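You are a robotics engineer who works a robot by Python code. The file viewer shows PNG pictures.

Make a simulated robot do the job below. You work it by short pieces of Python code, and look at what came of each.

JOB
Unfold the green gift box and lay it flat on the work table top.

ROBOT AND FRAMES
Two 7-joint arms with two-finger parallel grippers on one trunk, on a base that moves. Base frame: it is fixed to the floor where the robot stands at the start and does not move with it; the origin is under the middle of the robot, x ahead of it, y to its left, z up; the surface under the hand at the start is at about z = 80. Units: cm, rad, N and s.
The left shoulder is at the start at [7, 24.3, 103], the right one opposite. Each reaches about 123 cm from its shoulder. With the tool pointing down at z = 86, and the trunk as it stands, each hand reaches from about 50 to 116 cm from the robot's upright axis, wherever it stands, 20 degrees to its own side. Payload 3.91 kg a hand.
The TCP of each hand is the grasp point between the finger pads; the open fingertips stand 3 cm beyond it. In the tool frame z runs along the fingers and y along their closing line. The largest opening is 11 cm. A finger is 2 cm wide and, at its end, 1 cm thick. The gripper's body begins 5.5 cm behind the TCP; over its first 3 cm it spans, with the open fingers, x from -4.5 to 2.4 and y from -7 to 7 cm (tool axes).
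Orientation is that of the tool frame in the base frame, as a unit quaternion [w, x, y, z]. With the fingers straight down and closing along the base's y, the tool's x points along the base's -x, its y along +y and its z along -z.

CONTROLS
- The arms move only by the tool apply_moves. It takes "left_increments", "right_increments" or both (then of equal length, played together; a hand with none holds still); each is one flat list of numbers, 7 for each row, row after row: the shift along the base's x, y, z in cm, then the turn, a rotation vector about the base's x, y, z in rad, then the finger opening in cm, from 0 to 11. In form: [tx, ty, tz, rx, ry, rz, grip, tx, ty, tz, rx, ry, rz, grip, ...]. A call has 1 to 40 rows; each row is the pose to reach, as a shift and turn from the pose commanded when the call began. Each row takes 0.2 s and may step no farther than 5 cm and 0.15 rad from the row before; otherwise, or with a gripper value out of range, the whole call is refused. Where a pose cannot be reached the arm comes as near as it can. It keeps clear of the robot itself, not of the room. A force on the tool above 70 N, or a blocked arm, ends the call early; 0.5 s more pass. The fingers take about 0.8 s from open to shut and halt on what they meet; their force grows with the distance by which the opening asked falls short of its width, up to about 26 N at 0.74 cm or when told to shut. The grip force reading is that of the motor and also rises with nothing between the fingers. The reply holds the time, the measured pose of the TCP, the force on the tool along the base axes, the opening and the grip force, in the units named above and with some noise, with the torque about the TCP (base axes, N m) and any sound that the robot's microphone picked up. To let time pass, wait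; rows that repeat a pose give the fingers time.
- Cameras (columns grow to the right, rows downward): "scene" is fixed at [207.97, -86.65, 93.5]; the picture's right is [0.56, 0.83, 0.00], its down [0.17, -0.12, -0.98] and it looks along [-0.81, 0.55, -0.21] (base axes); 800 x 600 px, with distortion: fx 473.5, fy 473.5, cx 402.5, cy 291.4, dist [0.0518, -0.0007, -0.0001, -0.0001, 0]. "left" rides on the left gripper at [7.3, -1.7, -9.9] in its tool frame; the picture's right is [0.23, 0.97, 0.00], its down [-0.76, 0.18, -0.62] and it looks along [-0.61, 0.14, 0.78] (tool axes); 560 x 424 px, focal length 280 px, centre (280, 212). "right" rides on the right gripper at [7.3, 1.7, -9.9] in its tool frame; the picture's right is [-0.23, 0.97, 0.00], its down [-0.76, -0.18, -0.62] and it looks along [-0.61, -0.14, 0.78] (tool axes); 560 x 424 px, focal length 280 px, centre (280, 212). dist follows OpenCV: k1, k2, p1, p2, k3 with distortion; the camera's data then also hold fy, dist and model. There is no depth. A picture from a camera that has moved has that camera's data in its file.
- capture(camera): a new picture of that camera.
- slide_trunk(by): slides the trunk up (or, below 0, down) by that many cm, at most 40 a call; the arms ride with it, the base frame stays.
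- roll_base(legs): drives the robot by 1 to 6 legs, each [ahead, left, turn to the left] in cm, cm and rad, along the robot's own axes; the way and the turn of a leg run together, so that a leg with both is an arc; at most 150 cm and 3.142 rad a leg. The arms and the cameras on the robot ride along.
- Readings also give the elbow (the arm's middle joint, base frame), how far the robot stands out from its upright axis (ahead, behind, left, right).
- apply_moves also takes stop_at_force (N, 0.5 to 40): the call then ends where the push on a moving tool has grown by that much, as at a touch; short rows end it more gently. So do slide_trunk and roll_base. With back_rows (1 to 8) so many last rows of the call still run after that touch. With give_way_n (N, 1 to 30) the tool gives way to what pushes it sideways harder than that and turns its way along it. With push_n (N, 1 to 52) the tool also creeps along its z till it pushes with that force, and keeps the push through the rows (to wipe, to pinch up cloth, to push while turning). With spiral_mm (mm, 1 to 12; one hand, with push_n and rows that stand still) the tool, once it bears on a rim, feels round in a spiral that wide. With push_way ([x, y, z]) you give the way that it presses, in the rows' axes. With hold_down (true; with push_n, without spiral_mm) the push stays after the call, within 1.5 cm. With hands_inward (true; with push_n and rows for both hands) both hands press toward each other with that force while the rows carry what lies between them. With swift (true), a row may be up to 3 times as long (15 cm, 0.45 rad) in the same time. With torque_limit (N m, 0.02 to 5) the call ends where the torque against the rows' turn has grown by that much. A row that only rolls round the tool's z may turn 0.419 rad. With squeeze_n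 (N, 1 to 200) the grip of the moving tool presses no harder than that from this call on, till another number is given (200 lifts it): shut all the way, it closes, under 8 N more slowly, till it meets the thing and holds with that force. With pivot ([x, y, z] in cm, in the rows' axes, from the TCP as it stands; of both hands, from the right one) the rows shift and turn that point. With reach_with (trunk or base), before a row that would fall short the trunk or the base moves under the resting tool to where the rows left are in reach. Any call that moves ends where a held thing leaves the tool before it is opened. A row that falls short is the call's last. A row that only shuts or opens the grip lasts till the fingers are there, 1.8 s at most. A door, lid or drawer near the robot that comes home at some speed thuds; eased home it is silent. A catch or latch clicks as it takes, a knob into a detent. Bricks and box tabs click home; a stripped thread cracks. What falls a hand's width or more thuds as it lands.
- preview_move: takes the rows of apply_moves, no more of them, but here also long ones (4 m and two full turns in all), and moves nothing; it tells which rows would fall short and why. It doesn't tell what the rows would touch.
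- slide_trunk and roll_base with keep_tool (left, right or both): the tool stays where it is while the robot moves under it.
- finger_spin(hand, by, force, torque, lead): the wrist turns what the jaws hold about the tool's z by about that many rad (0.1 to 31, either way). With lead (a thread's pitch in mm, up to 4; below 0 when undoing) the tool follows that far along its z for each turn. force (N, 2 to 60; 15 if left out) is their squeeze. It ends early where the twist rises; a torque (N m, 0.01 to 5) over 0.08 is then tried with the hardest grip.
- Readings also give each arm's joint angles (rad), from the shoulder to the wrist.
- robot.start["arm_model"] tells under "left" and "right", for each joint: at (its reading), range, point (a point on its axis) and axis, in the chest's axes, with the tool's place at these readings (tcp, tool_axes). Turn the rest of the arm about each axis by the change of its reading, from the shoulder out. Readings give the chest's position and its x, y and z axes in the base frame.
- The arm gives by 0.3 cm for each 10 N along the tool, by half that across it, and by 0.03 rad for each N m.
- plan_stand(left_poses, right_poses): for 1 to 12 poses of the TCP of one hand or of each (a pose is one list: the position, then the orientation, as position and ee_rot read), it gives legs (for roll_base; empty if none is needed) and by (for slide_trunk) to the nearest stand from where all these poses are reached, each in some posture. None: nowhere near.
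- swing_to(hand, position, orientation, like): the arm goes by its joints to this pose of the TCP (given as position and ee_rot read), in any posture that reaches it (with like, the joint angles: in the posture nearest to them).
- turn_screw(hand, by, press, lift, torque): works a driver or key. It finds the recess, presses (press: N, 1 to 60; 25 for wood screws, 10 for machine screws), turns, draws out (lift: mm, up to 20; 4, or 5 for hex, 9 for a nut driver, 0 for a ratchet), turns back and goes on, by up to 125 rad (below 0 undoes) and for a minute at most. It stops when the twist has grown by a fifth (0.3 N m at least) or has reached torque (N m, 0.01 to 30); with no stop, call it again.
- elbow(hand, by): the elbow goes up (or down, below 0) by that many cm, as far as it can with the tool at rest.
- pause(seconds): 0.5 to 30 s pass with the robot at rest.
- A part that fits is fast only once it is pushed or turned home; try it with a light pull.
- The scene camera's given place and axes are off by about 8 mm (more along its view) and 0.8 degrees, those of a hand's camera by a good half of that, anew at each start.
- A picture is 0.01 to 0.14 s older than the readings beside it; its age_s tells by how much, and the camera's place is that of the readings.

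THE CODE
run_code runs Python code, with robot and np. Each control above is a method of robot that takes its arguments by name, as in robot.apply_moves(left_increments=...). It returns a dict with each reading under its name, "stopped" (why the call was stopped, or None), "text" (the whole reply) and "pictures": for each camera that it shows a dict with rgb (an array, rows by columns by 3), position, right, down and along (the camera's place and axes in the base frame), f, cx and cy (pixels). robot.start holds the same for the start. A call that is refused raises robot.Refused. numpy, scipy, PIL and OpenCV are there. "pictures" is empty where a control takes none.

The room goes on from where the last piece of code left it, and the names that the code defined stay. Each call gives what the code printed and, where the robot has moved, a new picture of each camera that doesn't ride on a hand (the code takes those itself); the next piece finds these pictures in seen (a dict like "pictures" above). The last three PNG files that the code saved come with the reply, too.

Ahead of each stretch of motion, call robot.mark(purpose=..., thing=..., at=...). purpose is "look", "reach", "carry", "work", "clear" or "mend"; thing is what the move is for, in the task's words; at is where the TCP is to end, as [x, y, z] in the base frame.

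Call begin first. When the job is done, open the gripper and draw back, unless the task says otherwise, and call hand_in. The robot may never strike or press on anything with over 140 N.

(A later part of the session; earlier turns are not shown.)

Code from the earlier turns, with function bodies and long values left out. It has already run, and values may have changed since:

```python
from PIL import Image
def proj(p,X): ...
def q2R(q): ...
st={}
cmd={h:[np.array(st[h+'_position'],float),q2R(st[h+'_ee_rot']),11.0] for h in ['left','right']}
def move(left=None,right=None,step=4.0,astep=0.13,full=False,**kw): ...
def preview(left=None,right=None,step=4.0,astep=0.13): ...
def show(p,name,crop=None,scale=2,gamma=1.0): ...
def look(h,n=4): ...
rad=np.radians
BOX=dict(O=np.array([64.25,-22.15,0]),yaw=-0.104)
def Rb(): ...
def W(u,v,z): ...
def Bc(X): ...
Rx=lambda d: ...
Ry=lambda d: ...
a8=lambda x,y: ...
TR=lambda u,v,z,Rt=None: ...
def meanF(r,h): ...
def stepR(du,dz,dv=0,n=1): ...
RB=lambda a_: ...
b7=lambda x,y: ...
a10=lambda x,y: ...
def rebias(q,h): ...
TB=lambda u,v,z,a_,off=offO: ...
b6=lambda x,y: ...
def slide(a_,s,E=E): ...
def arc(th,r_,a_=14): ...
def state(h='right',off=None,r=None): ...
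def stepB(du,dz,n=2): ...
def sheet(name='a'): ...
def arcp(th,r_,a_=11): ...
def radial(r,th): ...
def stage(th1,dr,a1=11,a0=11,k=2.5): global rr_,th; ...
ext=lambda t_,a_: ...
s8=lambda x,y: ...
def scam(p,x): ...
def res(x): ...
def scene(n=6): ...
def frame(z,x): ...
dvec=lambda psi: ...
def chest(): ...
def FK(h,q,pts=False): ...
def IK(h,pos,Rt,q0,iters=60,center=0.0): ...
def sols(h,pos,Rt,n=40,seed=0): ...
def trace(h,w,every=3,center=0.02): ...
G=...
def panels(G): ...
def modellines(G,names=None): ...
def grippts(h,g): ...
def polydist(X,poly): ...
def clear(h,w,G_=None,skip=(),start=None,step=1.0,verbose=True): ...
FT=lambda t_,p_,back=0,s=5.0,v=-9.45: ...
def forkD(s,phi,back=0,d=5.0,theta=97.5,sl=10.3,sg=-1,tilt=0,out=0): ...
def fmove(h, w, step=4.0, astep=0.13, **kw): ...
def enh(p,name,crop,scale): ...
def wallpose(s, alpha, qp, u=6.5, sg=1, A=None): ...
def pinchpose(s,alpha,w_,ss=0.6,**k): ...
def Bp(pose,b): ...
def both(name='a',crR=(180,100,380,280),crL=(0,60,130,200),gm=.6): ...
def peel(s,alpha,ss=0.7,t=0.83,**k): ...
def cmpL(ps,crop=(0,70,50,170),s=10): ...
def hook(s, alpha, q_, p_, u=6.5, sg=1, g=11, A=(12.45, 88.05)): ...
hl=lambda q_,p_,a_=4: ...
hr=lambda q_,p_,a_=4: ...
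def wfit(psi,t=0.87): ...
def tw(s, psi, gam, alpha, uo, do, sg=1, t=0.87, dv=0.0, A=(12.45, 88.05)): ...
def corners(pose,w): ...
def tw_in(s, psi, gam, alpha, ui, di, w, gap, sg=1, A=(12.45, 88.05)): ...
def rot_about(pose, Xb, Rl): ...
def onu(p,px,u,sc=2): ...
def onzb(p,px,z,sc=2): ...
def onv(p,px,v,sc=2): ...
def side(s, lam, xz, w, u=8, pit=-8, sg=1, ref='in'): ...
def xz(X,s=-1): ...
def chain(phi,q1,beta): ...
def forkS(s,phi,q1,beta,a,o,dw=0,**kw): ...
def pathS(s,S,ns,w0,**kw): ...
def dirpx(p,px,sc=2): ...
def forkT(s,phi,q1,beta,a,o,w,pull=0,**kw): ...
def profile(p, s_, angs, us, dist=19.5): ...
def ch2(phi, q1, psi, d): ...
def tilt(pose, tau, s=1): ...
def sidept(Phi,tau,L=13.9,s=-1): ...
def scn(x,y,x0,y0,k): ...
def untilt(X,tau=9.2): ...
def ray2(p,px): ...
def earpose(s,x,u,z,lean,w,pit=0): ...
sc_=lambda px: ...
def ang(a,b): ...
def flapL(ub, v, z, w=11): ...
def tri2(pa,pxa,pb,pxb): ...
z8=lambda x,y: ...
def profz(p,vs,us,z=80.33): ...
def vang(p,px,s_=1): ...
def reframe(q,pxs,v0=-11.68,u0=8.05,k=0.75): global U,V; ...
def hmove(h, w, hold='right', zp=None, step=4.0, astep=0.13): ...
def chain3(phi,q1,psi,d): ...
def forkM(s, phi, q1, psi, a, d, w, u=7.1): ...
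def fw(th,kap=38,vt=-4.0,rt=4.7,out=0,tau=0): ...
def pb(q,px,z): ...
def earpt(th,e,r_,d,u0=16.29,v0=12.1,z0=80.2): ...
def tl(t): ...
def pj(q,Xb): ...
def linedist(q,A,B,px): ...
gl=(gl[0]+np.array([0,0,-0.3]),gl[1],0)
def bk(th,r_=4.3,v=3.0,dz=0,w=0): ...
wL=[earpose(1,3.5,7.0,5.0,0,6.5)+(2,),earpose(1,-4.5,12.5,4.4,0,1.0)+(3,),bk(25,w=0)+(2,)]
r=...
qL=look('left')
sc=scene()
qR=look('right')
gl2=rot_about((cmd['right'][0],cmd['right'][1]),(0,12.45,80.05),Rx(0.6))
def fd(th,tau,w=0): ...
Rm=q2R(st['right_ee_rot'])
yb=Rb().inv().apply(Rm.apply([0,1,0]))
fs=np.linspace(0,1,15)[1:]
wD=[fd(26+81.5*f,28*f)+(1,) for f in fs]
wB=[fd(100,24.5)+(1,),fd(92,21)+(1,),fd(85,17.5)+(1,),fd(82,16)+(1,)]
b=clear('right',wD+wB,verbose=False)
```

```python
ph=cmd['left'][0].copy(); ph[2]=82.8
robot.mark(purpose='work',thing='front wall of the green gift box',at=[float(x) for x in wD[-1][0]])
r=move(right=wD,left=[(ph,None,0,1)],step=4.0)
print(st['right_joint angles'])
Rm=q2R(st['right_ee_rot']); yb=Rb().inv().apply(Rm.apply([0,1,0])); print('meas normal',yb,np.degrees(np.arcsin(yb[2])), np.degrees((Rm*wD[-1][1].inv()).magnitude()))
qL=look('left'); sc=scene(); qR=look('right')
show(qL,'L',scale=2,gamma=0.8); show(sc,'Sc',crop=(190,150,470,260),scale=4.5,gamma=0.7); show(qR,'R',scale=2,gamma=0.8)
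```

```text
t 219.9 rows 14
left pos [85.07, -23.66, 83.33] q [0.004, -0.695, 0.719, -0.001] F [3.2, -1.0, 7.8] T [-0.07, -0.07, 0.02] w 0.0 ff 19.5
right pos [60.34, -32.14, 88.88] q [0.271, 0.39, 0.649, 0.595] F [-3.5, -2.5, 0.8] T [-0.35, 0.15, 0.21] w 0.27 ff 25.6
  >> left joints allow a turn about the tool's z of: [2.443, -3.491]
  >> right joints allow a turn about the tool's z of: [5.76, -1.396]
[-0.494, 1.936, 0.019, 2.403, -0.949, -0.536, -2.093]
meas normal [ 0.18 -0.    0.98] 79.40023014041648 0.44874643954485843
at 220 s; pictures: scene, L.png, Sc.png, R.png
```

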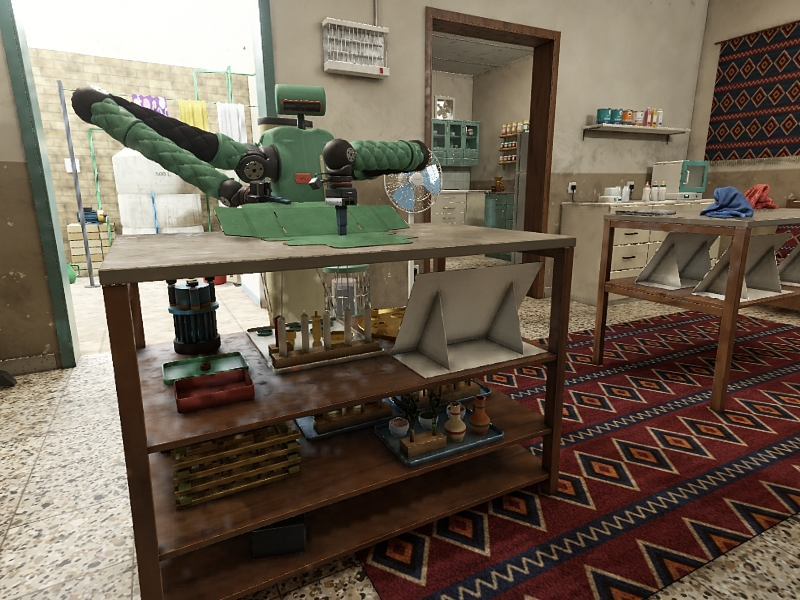

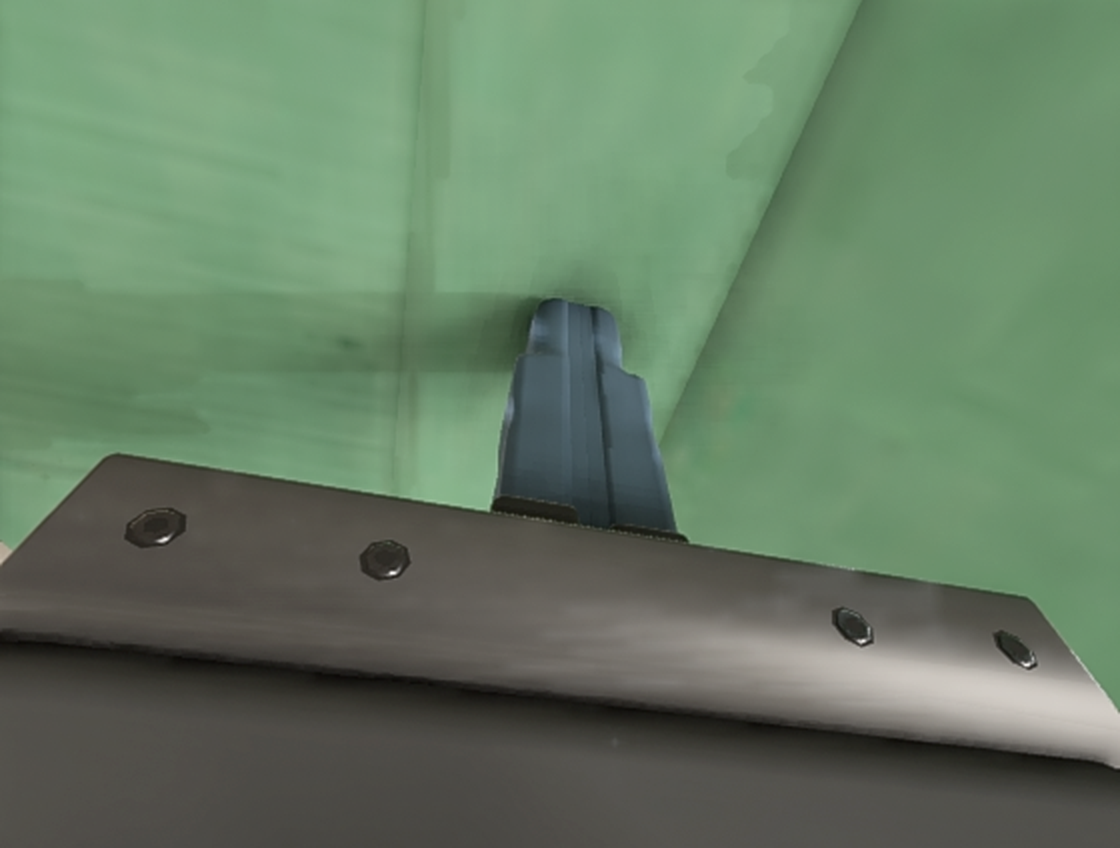

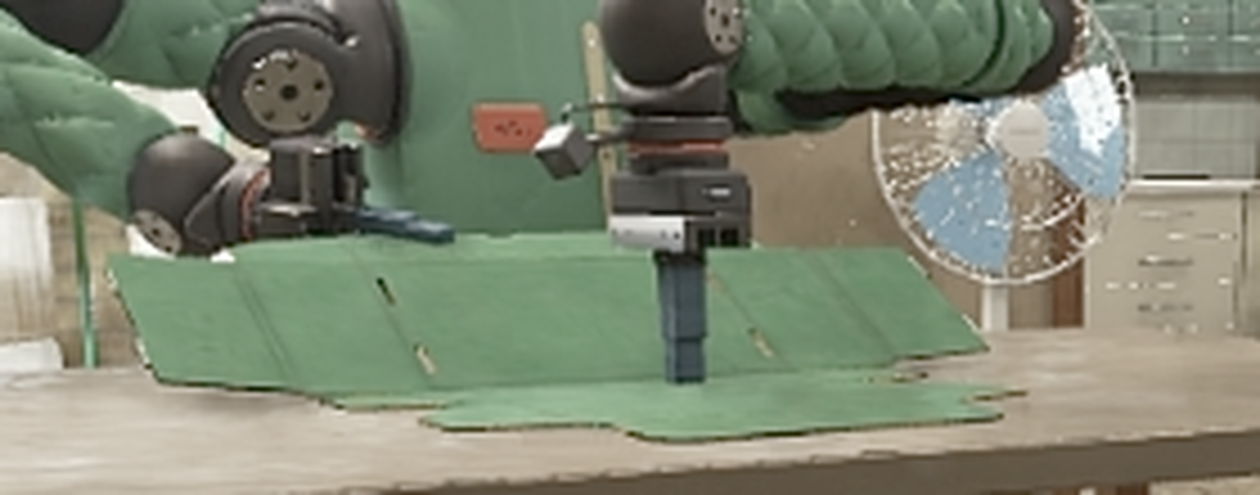

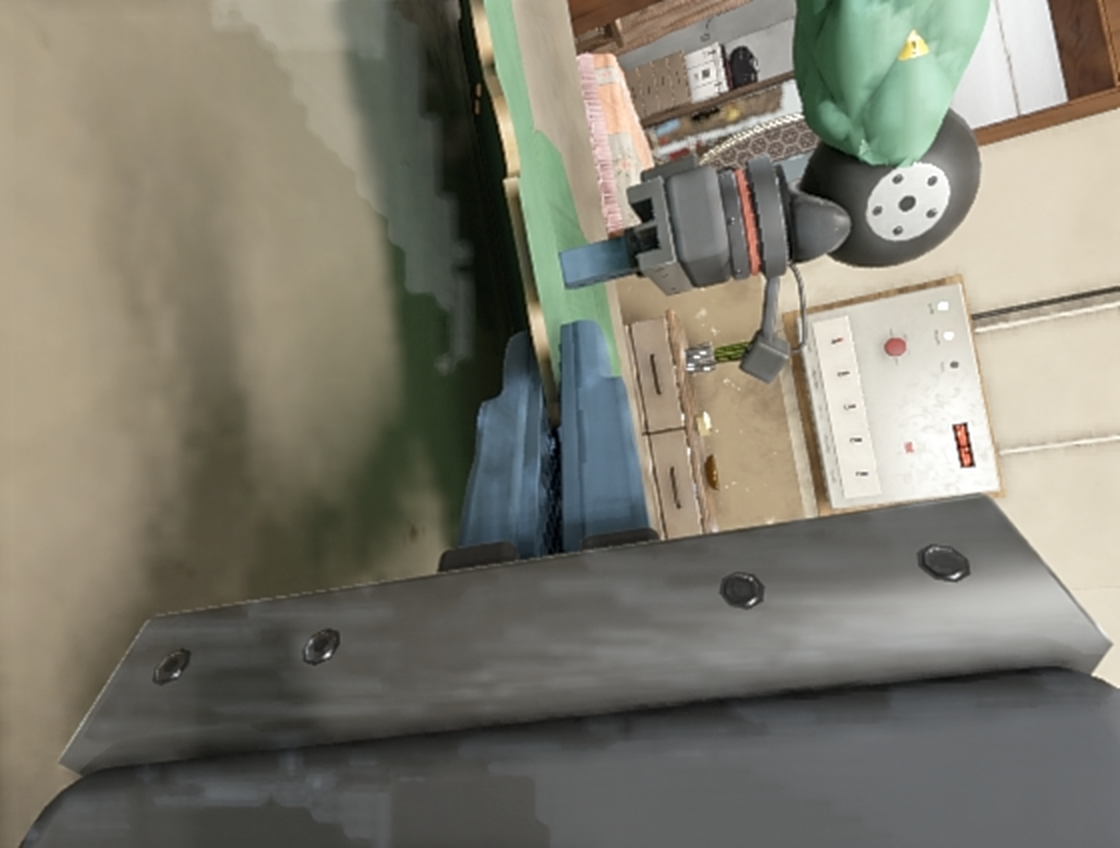

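```python
pr=fd(82,16)
zt=pr[1].apply([0,0,1]); hd=-np.array([zt[0],zt[1],0]); hd/=np.linalg.norm(hd); print(hd)
hd2=Rb().apply([-0.7,-0.71,0])
wR=[(pr[0],pr[1],2.0,2),(pr[0]+1.0*hd2,pr[1],5.5,1),(pr[0]+2.8*hd2,pr[1],8.0,1),(pr[0]+5.2*hd2,pr[1],8.0,1),(pr[0]+7*hd2+[0,0,1.0],pr[1],8.0,1)]
b=clear('right',wB+wR,verbose=False); print(b['table'])
Rend=Ry(35)*pr[1]
Rend=Rb()*Ry(35)*Rb().inv()*pr[1]
pend=np.array([57.0,-44.0,98.0])
wUp=[(pr[0]+8*hd2+[0,0,4.0],Rb()*Ry(10)*Rb().inv()*pr[1],8.0,2),(pend,Rend,8.0,4)]
G.update(front=0,earFL=0,earFR=0,earBL=0,earBR=0)
print(Bc(wR[-1][0]),Bc(wUp[0][0]))
for w_ in wR+wUp:
    X=Rb().inv().apply(w_[0]+w_[1].apply(np.array([[1,-w_[2]/2,3],[-1,-w_[2]/2,3],[1,-w_[2]/2-1,3]]))-BOX['O']); print(X.round(1).tolist())
preview(right=wB+wR+wUp)
```

```text
[-0.81 -0.59 -0.  ]
(np.float64(1.3), 0.67, [-1.0, -5.0, 3.0])
[-10.34 -11.36  88.14] [-11.04 -12.07  91.14]
[[-4.2, -3.8, 85.5], [-3.1, -5.4, 85.0], [-4.6, -3.8, 84.6]]
[[-5.6, -4.5, 83.9], [-4.5, -6.1, 83.4], [-6.0, -4.5, 83.0]]
[[-7.3, -5.7, 82.8], [-6.3, -7.4, 82.3], [-7.8, -5.7, 81.9]]
[[-9.0, -7.5, 82.8], [-8.0, -9.1, 82.3], [-9.4, -7.4, 81.9]]
[[-10.3, -8.7, 83.8], [-9.2, -10.3, 83.3], [-10.7, -8.7, 82.9]]
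[[-11.7, -9.4, 86.8], [-10.8, -11.0, 86.1], [-12.3, -9.4, 86.0]]
[[-10.1, -15.8, 94.4], [-9.5, -17.4, 93.4], [-10.9, -15.8, 93.9]]
every row is in reach
at 220 s; pictures: scene
```

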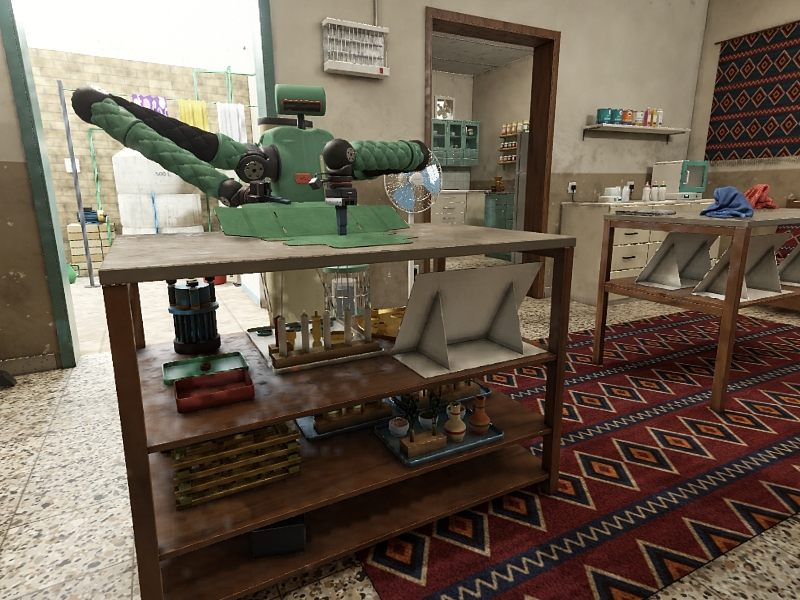

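```python
robot.mark(purpose='carry',thing='front wall of the green gift box',at=[float(x) for x in wB[-1][0]])
r=move(right=wB,step=4.0)
if not r['stopped']:
    robot.mark(purpose='clear',thing='front wall of the green gift box',at=[float(x) for x in wR[-1][0]])
    r=move(right=wR,step=4.0)
print(st['left_force'],st['left_position'])
qL=look('left'); sc=scene(); qR=look('right')
show(qL,'L',scale=2,gamma=0.8); show(sc,'Sc',crop=(190,180,440,260),scale=5,gamma=0.7); show(qR,'R',scale=2,gamma=0.8)
```

```text
t 221.2 rows 4
right pos [59.58, -32.09, 87.32] q [0.191, 0.457, 0.672, 0.55] F [-1.6, -1.1, 0.4] T [-0.27, -0.05, -0.07] w 0.27 ff 26.1
  >> right joints allow a turn about the tool's z of: [6.283, -1.571]
t 224.1 rows 6
right pos [54.39, -36.99, 88.29] q [0.191, 0.46, 0.67, 0.55] F [-0.9, 0.1, 0.3] T [-0.02, 0.02, 0.02] w 8.06 ff 0.1
  >> right joints allow a turn about the tool's z of: [6.283, -1.571]
[1.1, 0.7, 7.7] [85.02, -23.65, 83.32]
at 224 s; pictures: scene, L.png, Sc.png, R.png
```

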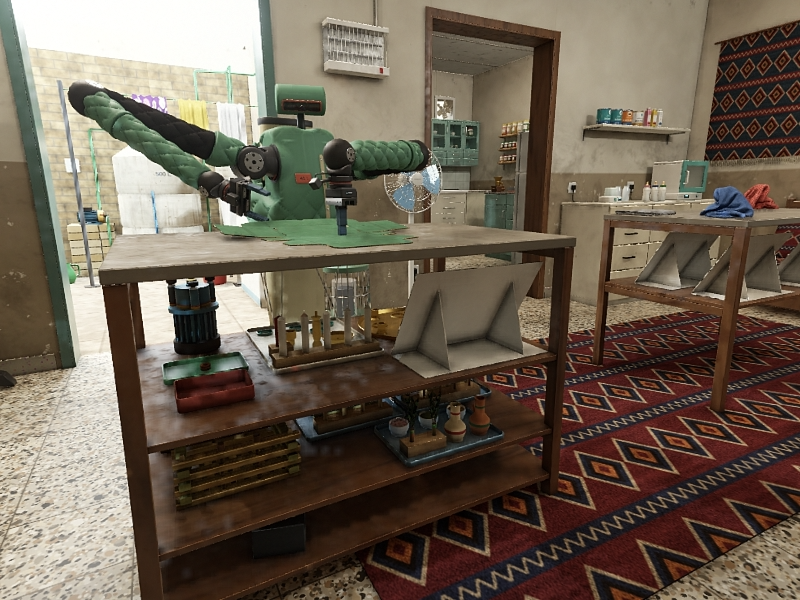

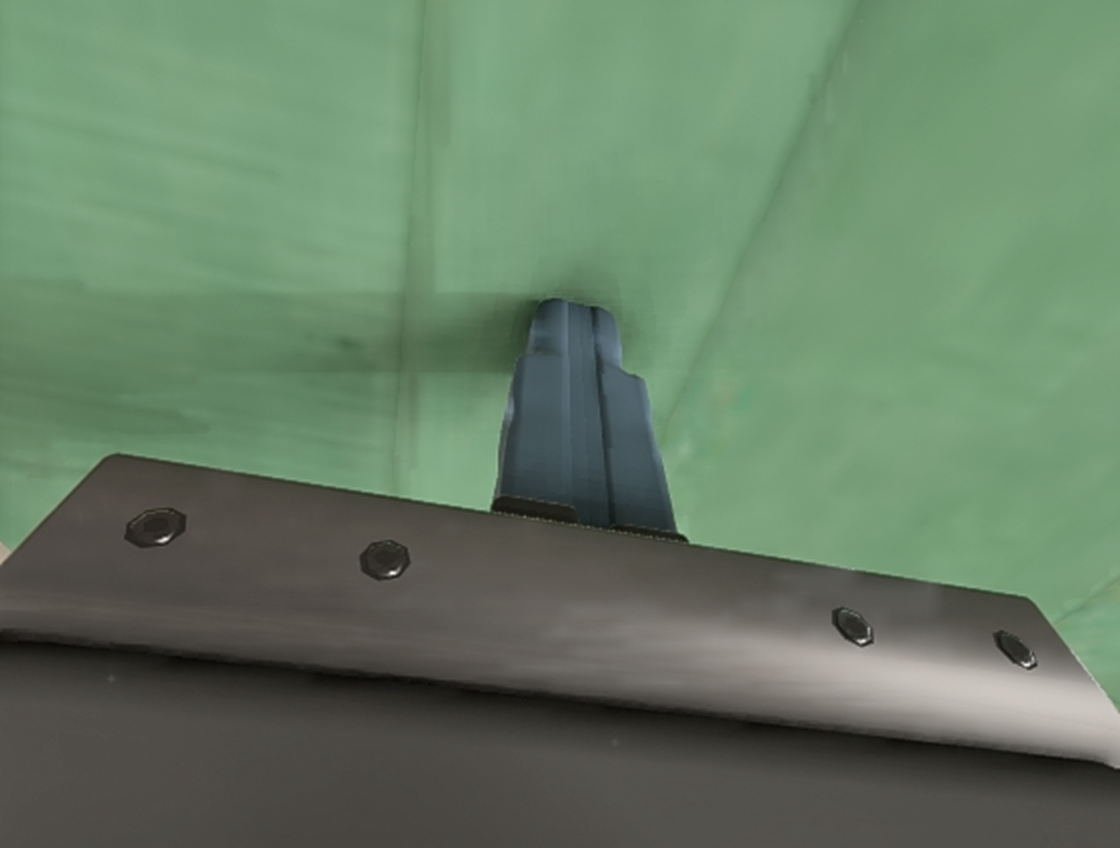

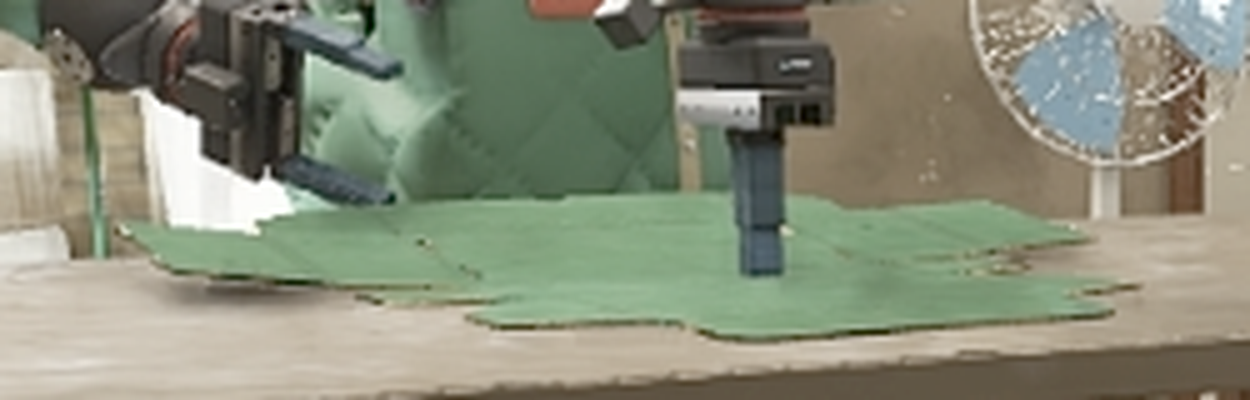

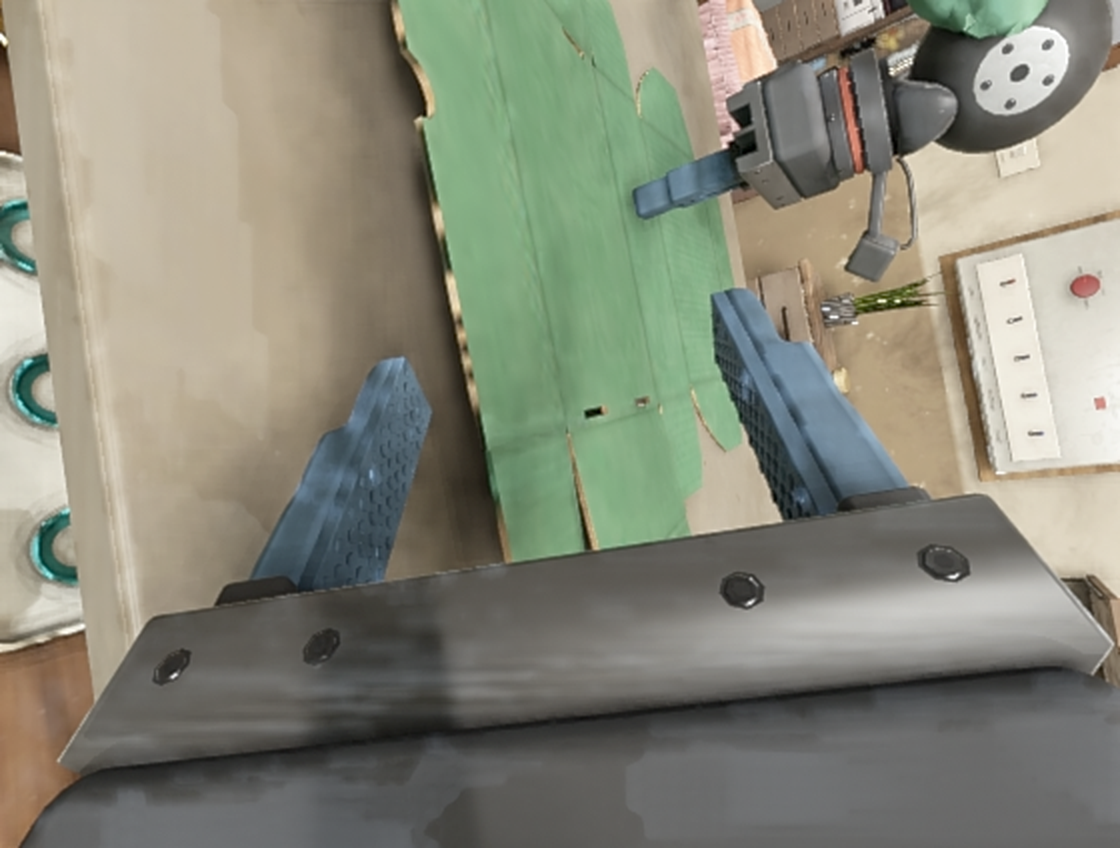

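```python
# floor-side points as function of tilt tau about the back crease
def fp(d,v,tau,extra=0):
    # d: distance forward of the back crease along the blank
    return np.array([16.05-d*np.cos(rad(tau)),v,80.32+d*np.sin(rad(tau))+extra])
def edge_lines(tau):
    L=[]
    L.append([W(*fp(15.9,v,tau)) for v in np.linspace(-28.5,28.5,12)])
    L.append([W(*fp(23.5,v,tau)) for v in np.linspace(-17,17,12)])
    L.append([W(*fp(0,v,tau)) for v in np.linspace(-28.5,28.5,12)])
    return L
from PIL import ImageDraw
def drawl(q,name,sets,crop=None,scale=2,gamma=0.8):
    a=(255*(q['rgb']/255.)**gamma).astype(np.uint8); im=Image.fromarray(a)
    x0,y0=(crop[0],crop[1]) if crop else (0,0)
    if crop: im=im.crop(crop)
    im=im.resize((int(im.width*scale),int(im.height*scale)),Image.LANCZOS); d=ImageDraw.Draw(im)
    for col,L in sets:
        for l in L:
            P=[(np.array(proj(q,p)).ravel()+0.5-[x0,y0])*scale for p in l]
            d.line([tuple(p) for p in P],fill=col,width=1)
    im.save(name+'.png')
drawl(qR,'R',[('red',edge_lines(6)),('yellow',edge_lines(9))])
drawl(sc,'Sc',[('red',edge_lines(6)),('yellow',edge_lines(9))],crop=(200,200,430,260),scale=6,gamma=0.7)
for px in [(484,437),(418,124),(455,280)]:
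    print(px,[np.round(onu(qR,px,u),2) for u in [-7.3]])
for px in [(569,430),(527,260),(490,60)]:
    print(px,[np.round(onu(qR,px,u),2) for u in [0.3]])
for px in [(660,410),(637,260),(600,90)]:
    print(px,[np.round(onu(qR,px,u),2) for u in [16.05]])
```

```text
(484, 437) [array([ -7.3 , -11.35,  83.63])]
(418, 124) [array([-7.3 , -1.13, 83.46])]
(455, 280) [array([-7.3 , -6.25, 83.71])]
(569, 430) [array([  0.3 , -11.88,  82.19])]
(527, 260) [array([ 0.3 , -3.98, 81.73])]
(490, 60) [array([ 0.3 ,  5.06, 81.83])]
(660, 410) [array([ 16.05, -12.19,  80.31])]
(637, 260) [array([16.05, -1.57, 80.72])]
(600, 90) [array([16.05, 10.55, 80.39])]
at 224 s; pictures: R.png, Sc.png
```

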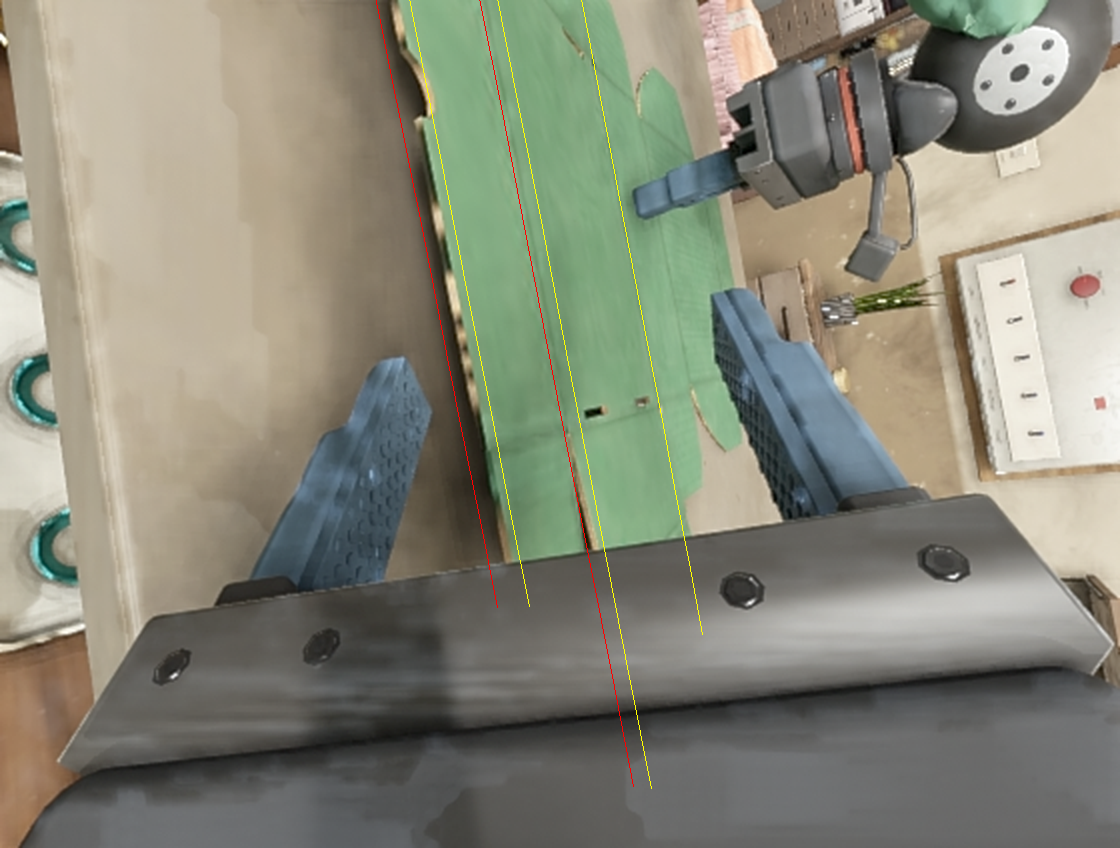

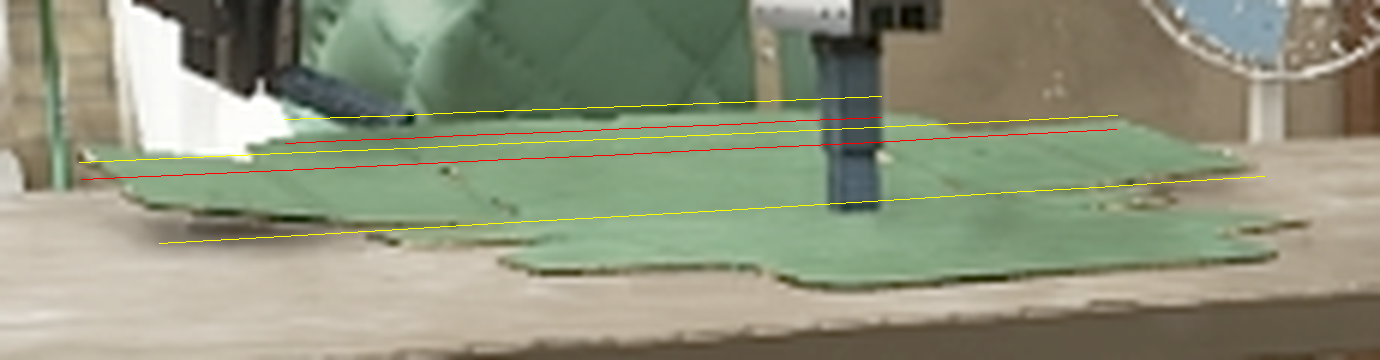

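```python
def TF(X,tau,phi):
    X=np.array(X,float); c1=np.array([16.05,0,80.185]); X=c1+Ry(tau).apply(X-c1)
    c2=np.array([0,12.45,80.05]); return c2+Rx(-phi).apply(X-c2)
def fr(th,tau,phi,w=0):
    p=rot_about(fd(th,tau)[:2],(0,12.45,80.05),Rx(-phi)); return (p[0],p[1],w)
def sideplane(a,tau,phi):
    n=np.array([0,np.sin(rad(a)),np.cos(rad(a))]); P=np.array([8,-12.4,80.185])+0.135*n
    P2=TF(P,tau,phi); n2=TF(P+n,tau,phi)-P2; return P2,n2
def tipz(u,v,a,tau,phi,h=0.85):
    P,n=sideplane(a,tau,phi)
    return max(P[2]-(n[0]*(u+du-P[0])+n[1]*(v+dv-P[1]))/n[2] for du in(-h,h) for dv in (-h,h))
TAU,PHI=16,9
for a in [6,0,-10,-18]:
    print(a,[TF([u,-12.4-d*np.cos(rad(a)),80.185+d*np.sin(rad(a))],TAU,PHI-1.2).round(2).tolist() for u,d in [(15.9,0),(15.9,8),(15.7,16),(8,7)]], round(tipz(8.5,-18.7,a,TAU,PHI-1.2),2))
dn=np.array([0,0,-0.3])
wIn=[(pr[0]+5.2*hd2+dn,pr[1],8.0,1),(pr[0]+2.8*hd2+dn,pr[1],8.0,1),(pr[0]+1.0*hd2+dn,pr[1],6.0,1),(pr[0],pr[1],3.0,1),(pr[0],pr[1],0,3)]
wRoll=[fr(82,16,0)+(1,),fr(86,TAU,PHI)+(6,)]
print(clear('right',wIn+wRoll,verbose=False)['table'])
def lp(u,v,z): return earpose(1,v-12.3,u,z-80.2,0,0)
wLp=[lp(19,1.5,83.5)+(1,),lp(14,-9,89.0)+(3,),lp(9.5,-17,89.5)+(2,),lp(8.5,-18.7,88.2)+(1,),lp(8.5,-18.7,84.0)+(4,)]
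preview(right=wIn+wRoll); preview(left=wLp)
```

```text
6 [[15.91, -12.15, 83.6], [16.14, -19.92, 85.47], [16.17, -27.69, 87.4], [8.51, -18.65, 87.4]] 88.02
0 [[15.91, -12.15, 83.6], [15.91, -20.07, 84.68], [15.71, -27.99, 85.82], [8.31, -18.79, 86.7]] 87.14
-10 [[15.91, -12.15, 83.6], [15.52, -20.13, 83.34], [14.95, -28.11, 83.14], [7.98, -18.84, 85.53]] 85.81
-18 [[15.91, -12.15, 83.6], [15.22, -20.01, 82.28], [14.35, -27.86, 81.01], [7.72, -18.73, 84.6]] 84.93
(np.float64(1.0), 0.15, [-1.0, -5.0, 3.0])
every row is in reach
every row is in reach
at 224 s; pictures: scene
```

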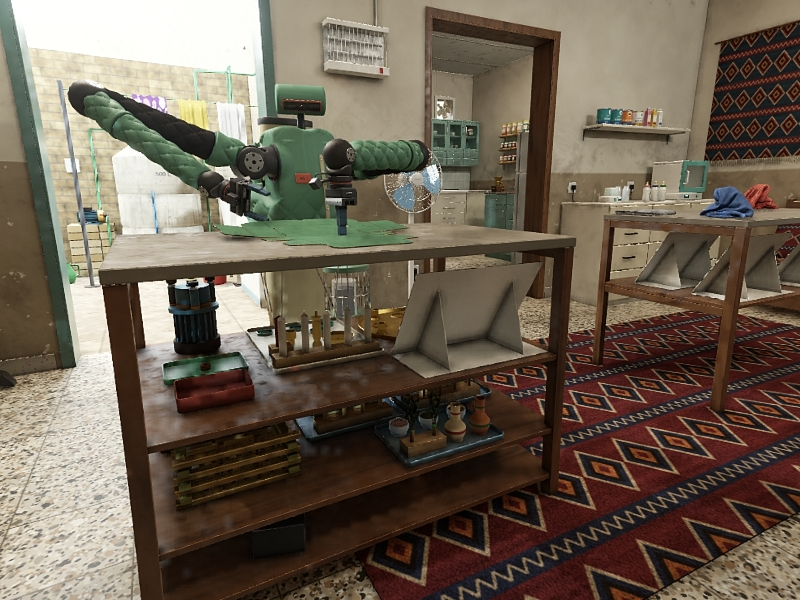

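```python
robot.mark(purpose='reach',thing='front wall of the green gift box',at=[float(x) for x in pr[0]])
r=move(right=wIn,step=4.0)
print(st['left_force'],st['left_position'])
sc=scene(); qR=look('right')
show(sc,'Sc',crop=(190,180,440,260),scale=5,gamma=0.7); show(qR,'R',scale=2,gamma=0.8)
```

```text
t 226.7 rows 7
right pos [59.6, -31.94, 87.17] q [0.192, 0.456, 0.673, 0.55] F [-1.7, 0.7, 1.2] T [-0.26, -0.01, -0.14] w 0.27 ff 26.1
  >> left_mean force: [-0.18, 1.38, 7.62]
  >> right_mean force: [-0.44, 0.41, -0.12]
  >> right joints allow a turn about the tool's z of: [6.283, -1.571]
[1.0, 1.9, 7.6] [84.99, -23.69, 83.27]
at 227 s; pictures: scene, Sc.png, R.png
```

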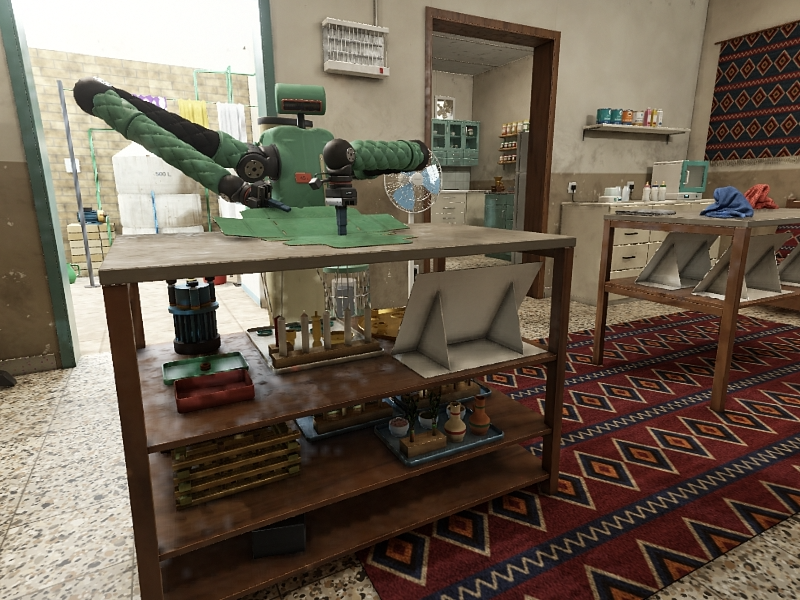

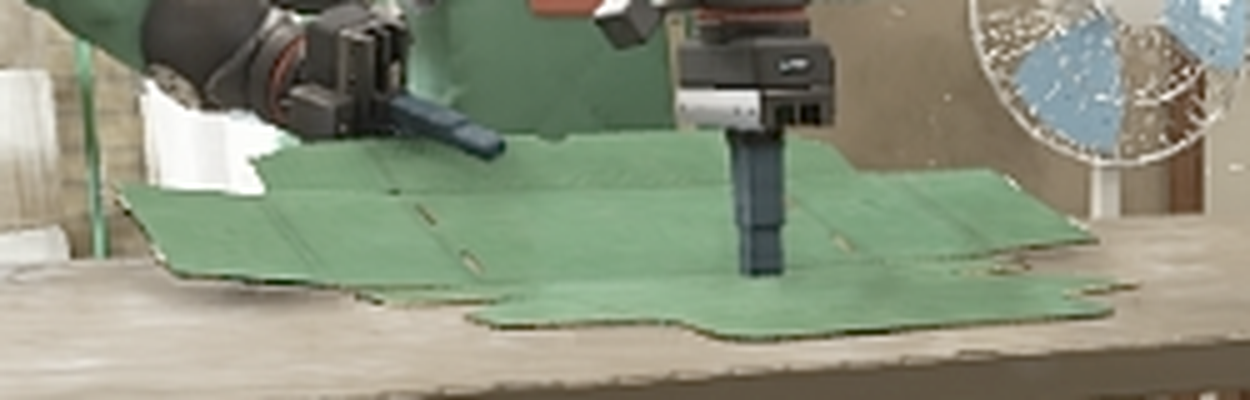

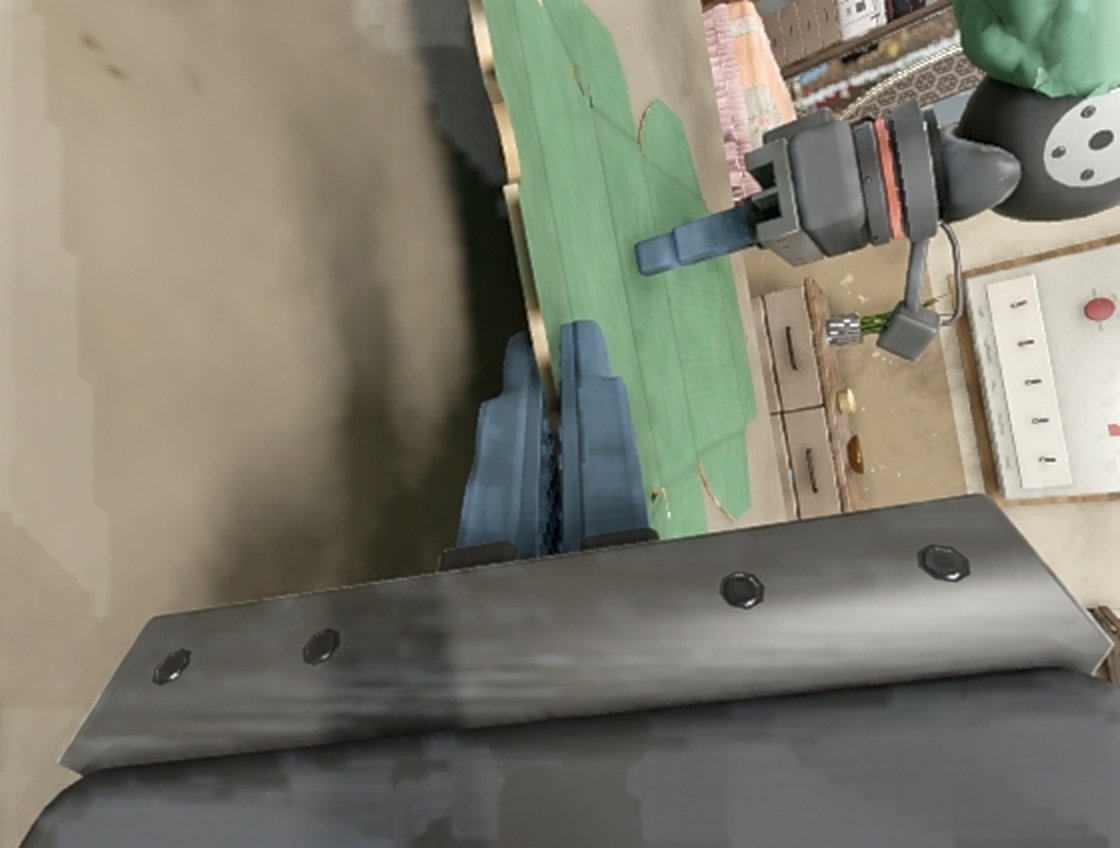

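```python
wLa=[lp(19,2.0,82.5)+(1,),lp(14.5,-8,88.0)+(3,),lp(10,-16,89.7)+(2,),lp(8.5,-18.7,88.9)+(2,)]
robot.mark(purpose='reach',thing='right side wall of the green gift box',at=[float(x) for x in wLa[-1][0]])
r=move(left=wLa,right=[fr(82,16,0)+(2,),fr(86,TAU,PHI)+(6,)],step=4.5)
sc=scene(); qR=look('right'); qL=look('left')
def blank_lines(tau,phi,a):
    L=[]
    f=lambda u,v,z=80.32: W(*TF([u,v,z],tau,phi))
    L.append([f(0.15,v) for v in (-12.4,0,12.4)]); L.append([f(16.05,v) for v in (-12.4,0,12.4)])
    L.append([f(0.15,-12.4),f(16.05,-12.4)])
    s=lambda u,d: f(u,-12.4-d*np.cos(rad(a)),80.32+d*np.sin(rad(a)))
    L.append([s(0.15,0),s(0.15,8),s(0.4,16),s(15.8,16),s(16.05,8),s(16.05,0)]); L.append([s(0.15,8),s(16.05,8)])
    return L
drawl(sc,'Sc',[('red',blank_lines(TAU,PHI-1.2,6))],crop=(190,170,440,260),scale=5,gamma=0.7)
drawl(qL,'L',[('red',blank_lines(TAU,PHI-1.2,6))]); drawl(qR,'R',[('red',blank_lines(TAU,PHI-1.2,6))])
```

```text
t 229.1 rows 9
left pos [73.02, -44.82, 92.01] q [0.003, -0.693, 0.721, 0.003] F [-0.5, 0.1, 1.3] T [0.02, 0.01, 0.01] w 0.0 ff 19.4
right pos [59.64, -30.73, 89.76] q [0.249, 0.422, 0.707, 0.51] F [-0.3, 0.3, -1.1] T [0.17, -0.01, -0.01] w 0.27 ff 26.7
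  >> left joints allow a turn about the tool's z of: [2.618, -3.316]
  >> right joints allow a turn about the tool's z of: [6.283, -1.222]
at 229 s; pictures: scene, Sc.png, L.png, R.png
```

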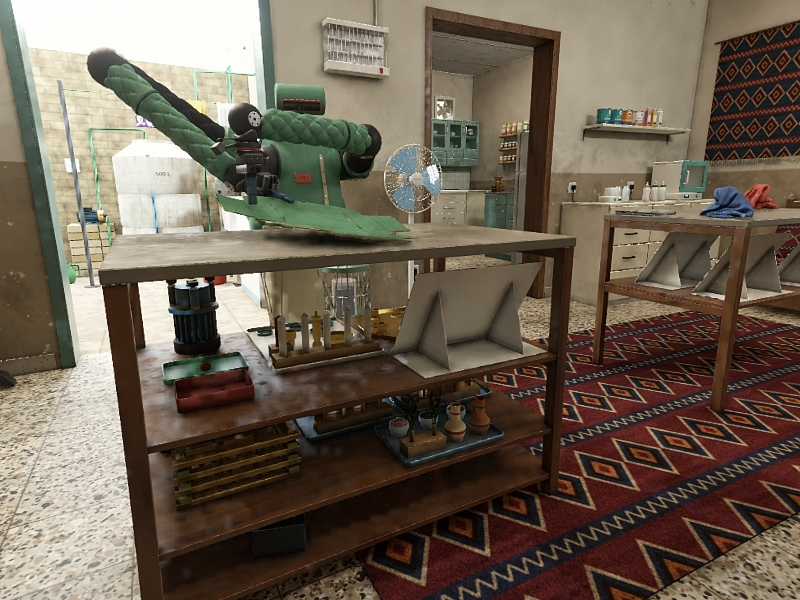

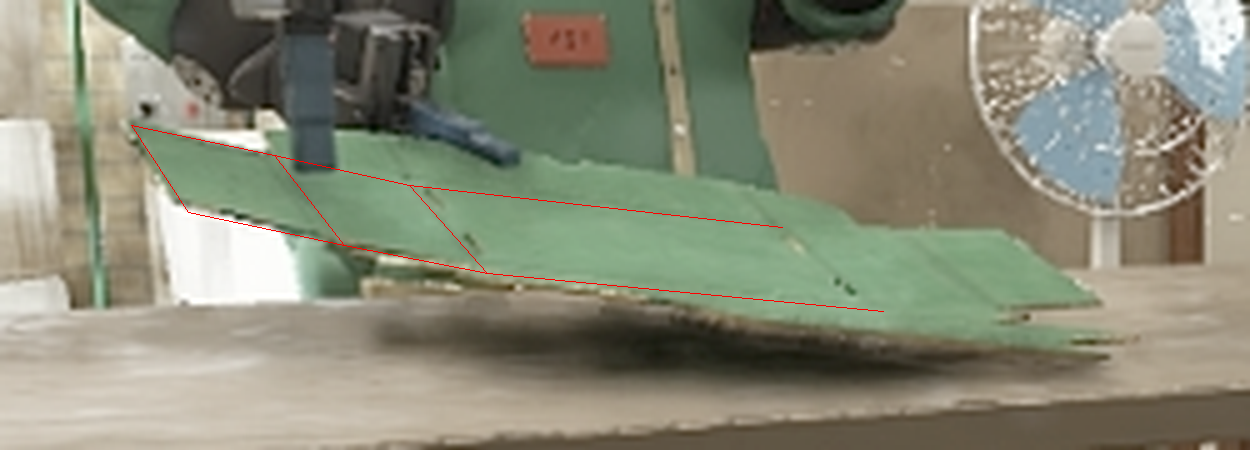

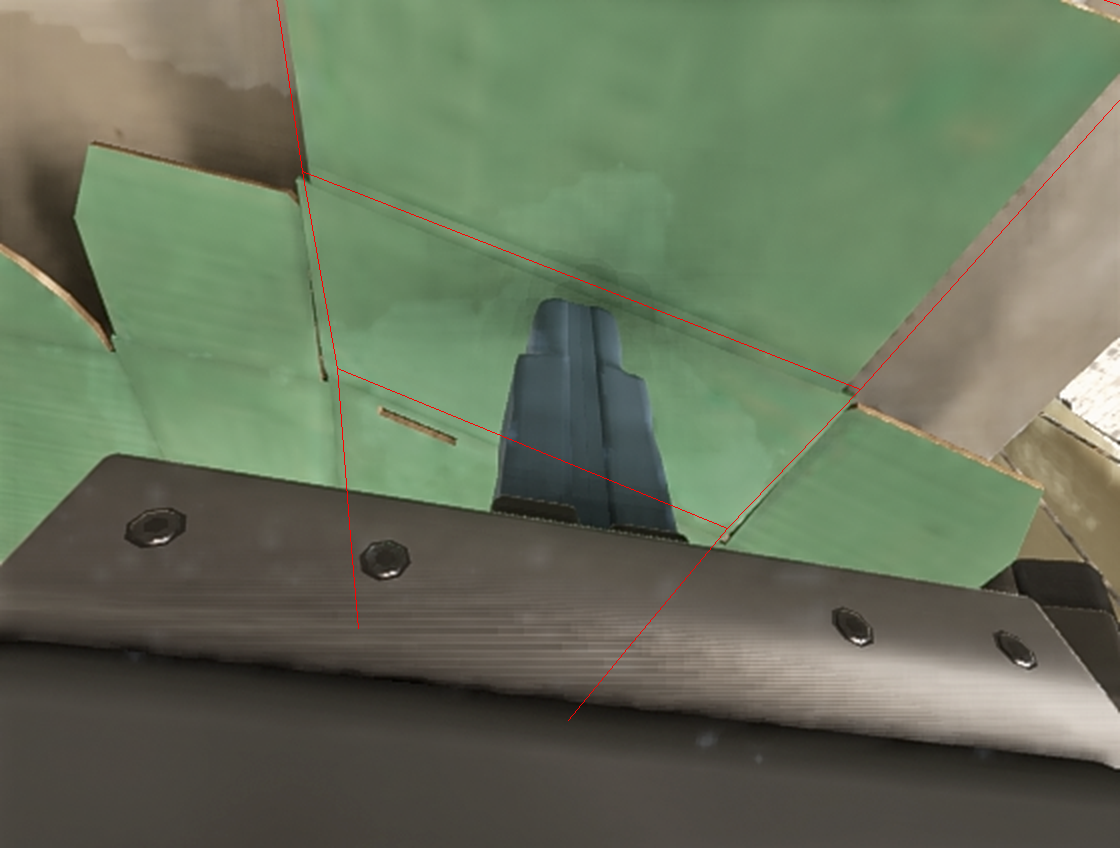

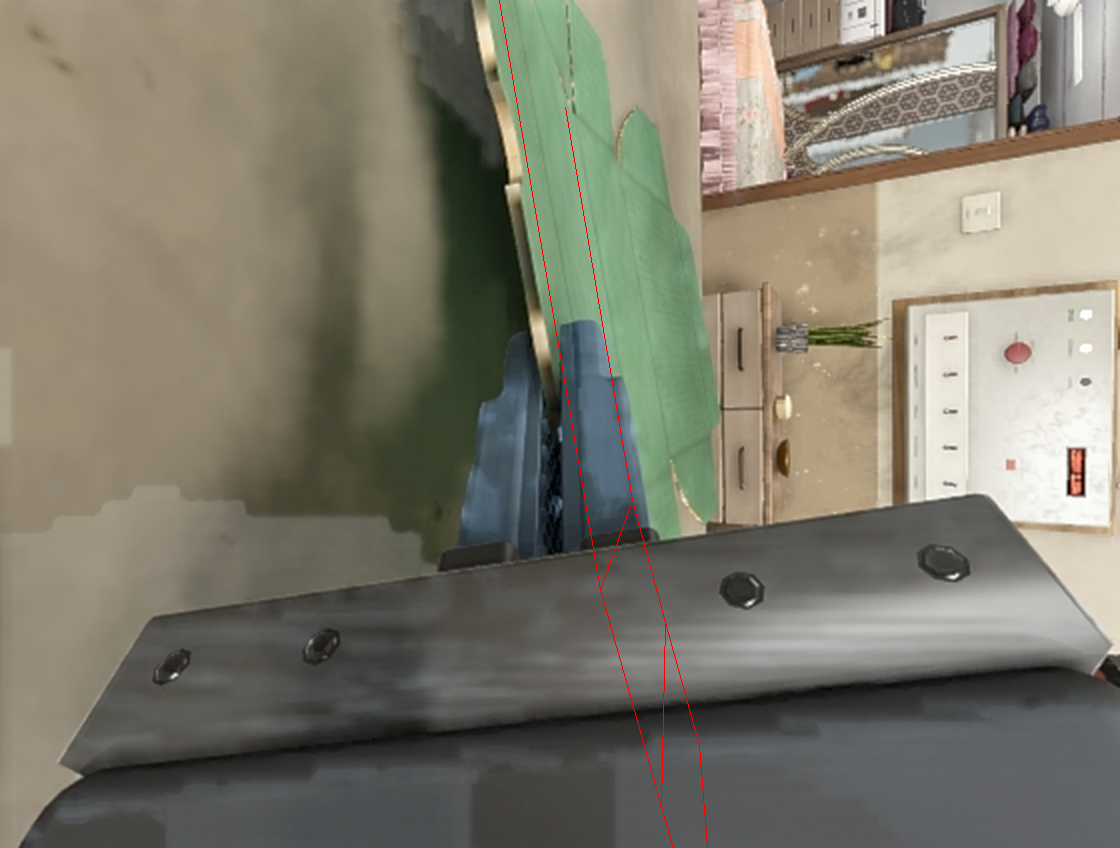

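```python
zt_=tipz(8.5,-18.7,-18,TAU,6.8); print(zt_)
pp=lp(8.5,-18.7,zt_)
robot.mark(purpose='work',thing='right side wall of the green gift box',at=[float(x) for x in pp[0]])
r=move(left=[pp+(5,)],step=4.5)
print(st['right_force'],st['right_torque'],st['right_position'])
sc=scene(); qR=look('right'); qL=look('left')
drawl(sc,'Sc',[('red',blank_lines(TAU,6.8,-18))],crop=(190,170,440,260),scale=5,gamma=0.7)
drawl(qL,'L',[('red',blank_lines(TAU,6.8,-18))]); show(sc,'Sc2',crop=(200,180,340,250),scale=8,gamma=0.7)
```

```text
84.4148537769313
t 230.5 rows 5
left pos [73.16, -44.94, 87.43] q [0.003, -0.693, 0.721, 0.004] F [0.4, 0.8, 0.7] T [0.06, 0.0, -0.02] w 0.0 ff 19.1
  >> left joints allow a turn about the tool's z of: [2.618, -3.316]
[1.1, -0.2, -1.8] [0.32, -0.01, 0.01] [59.6, -30.66, 89.62]
at 231 s; pictures: scene, Sc.png, L.png, Sc2.png
```

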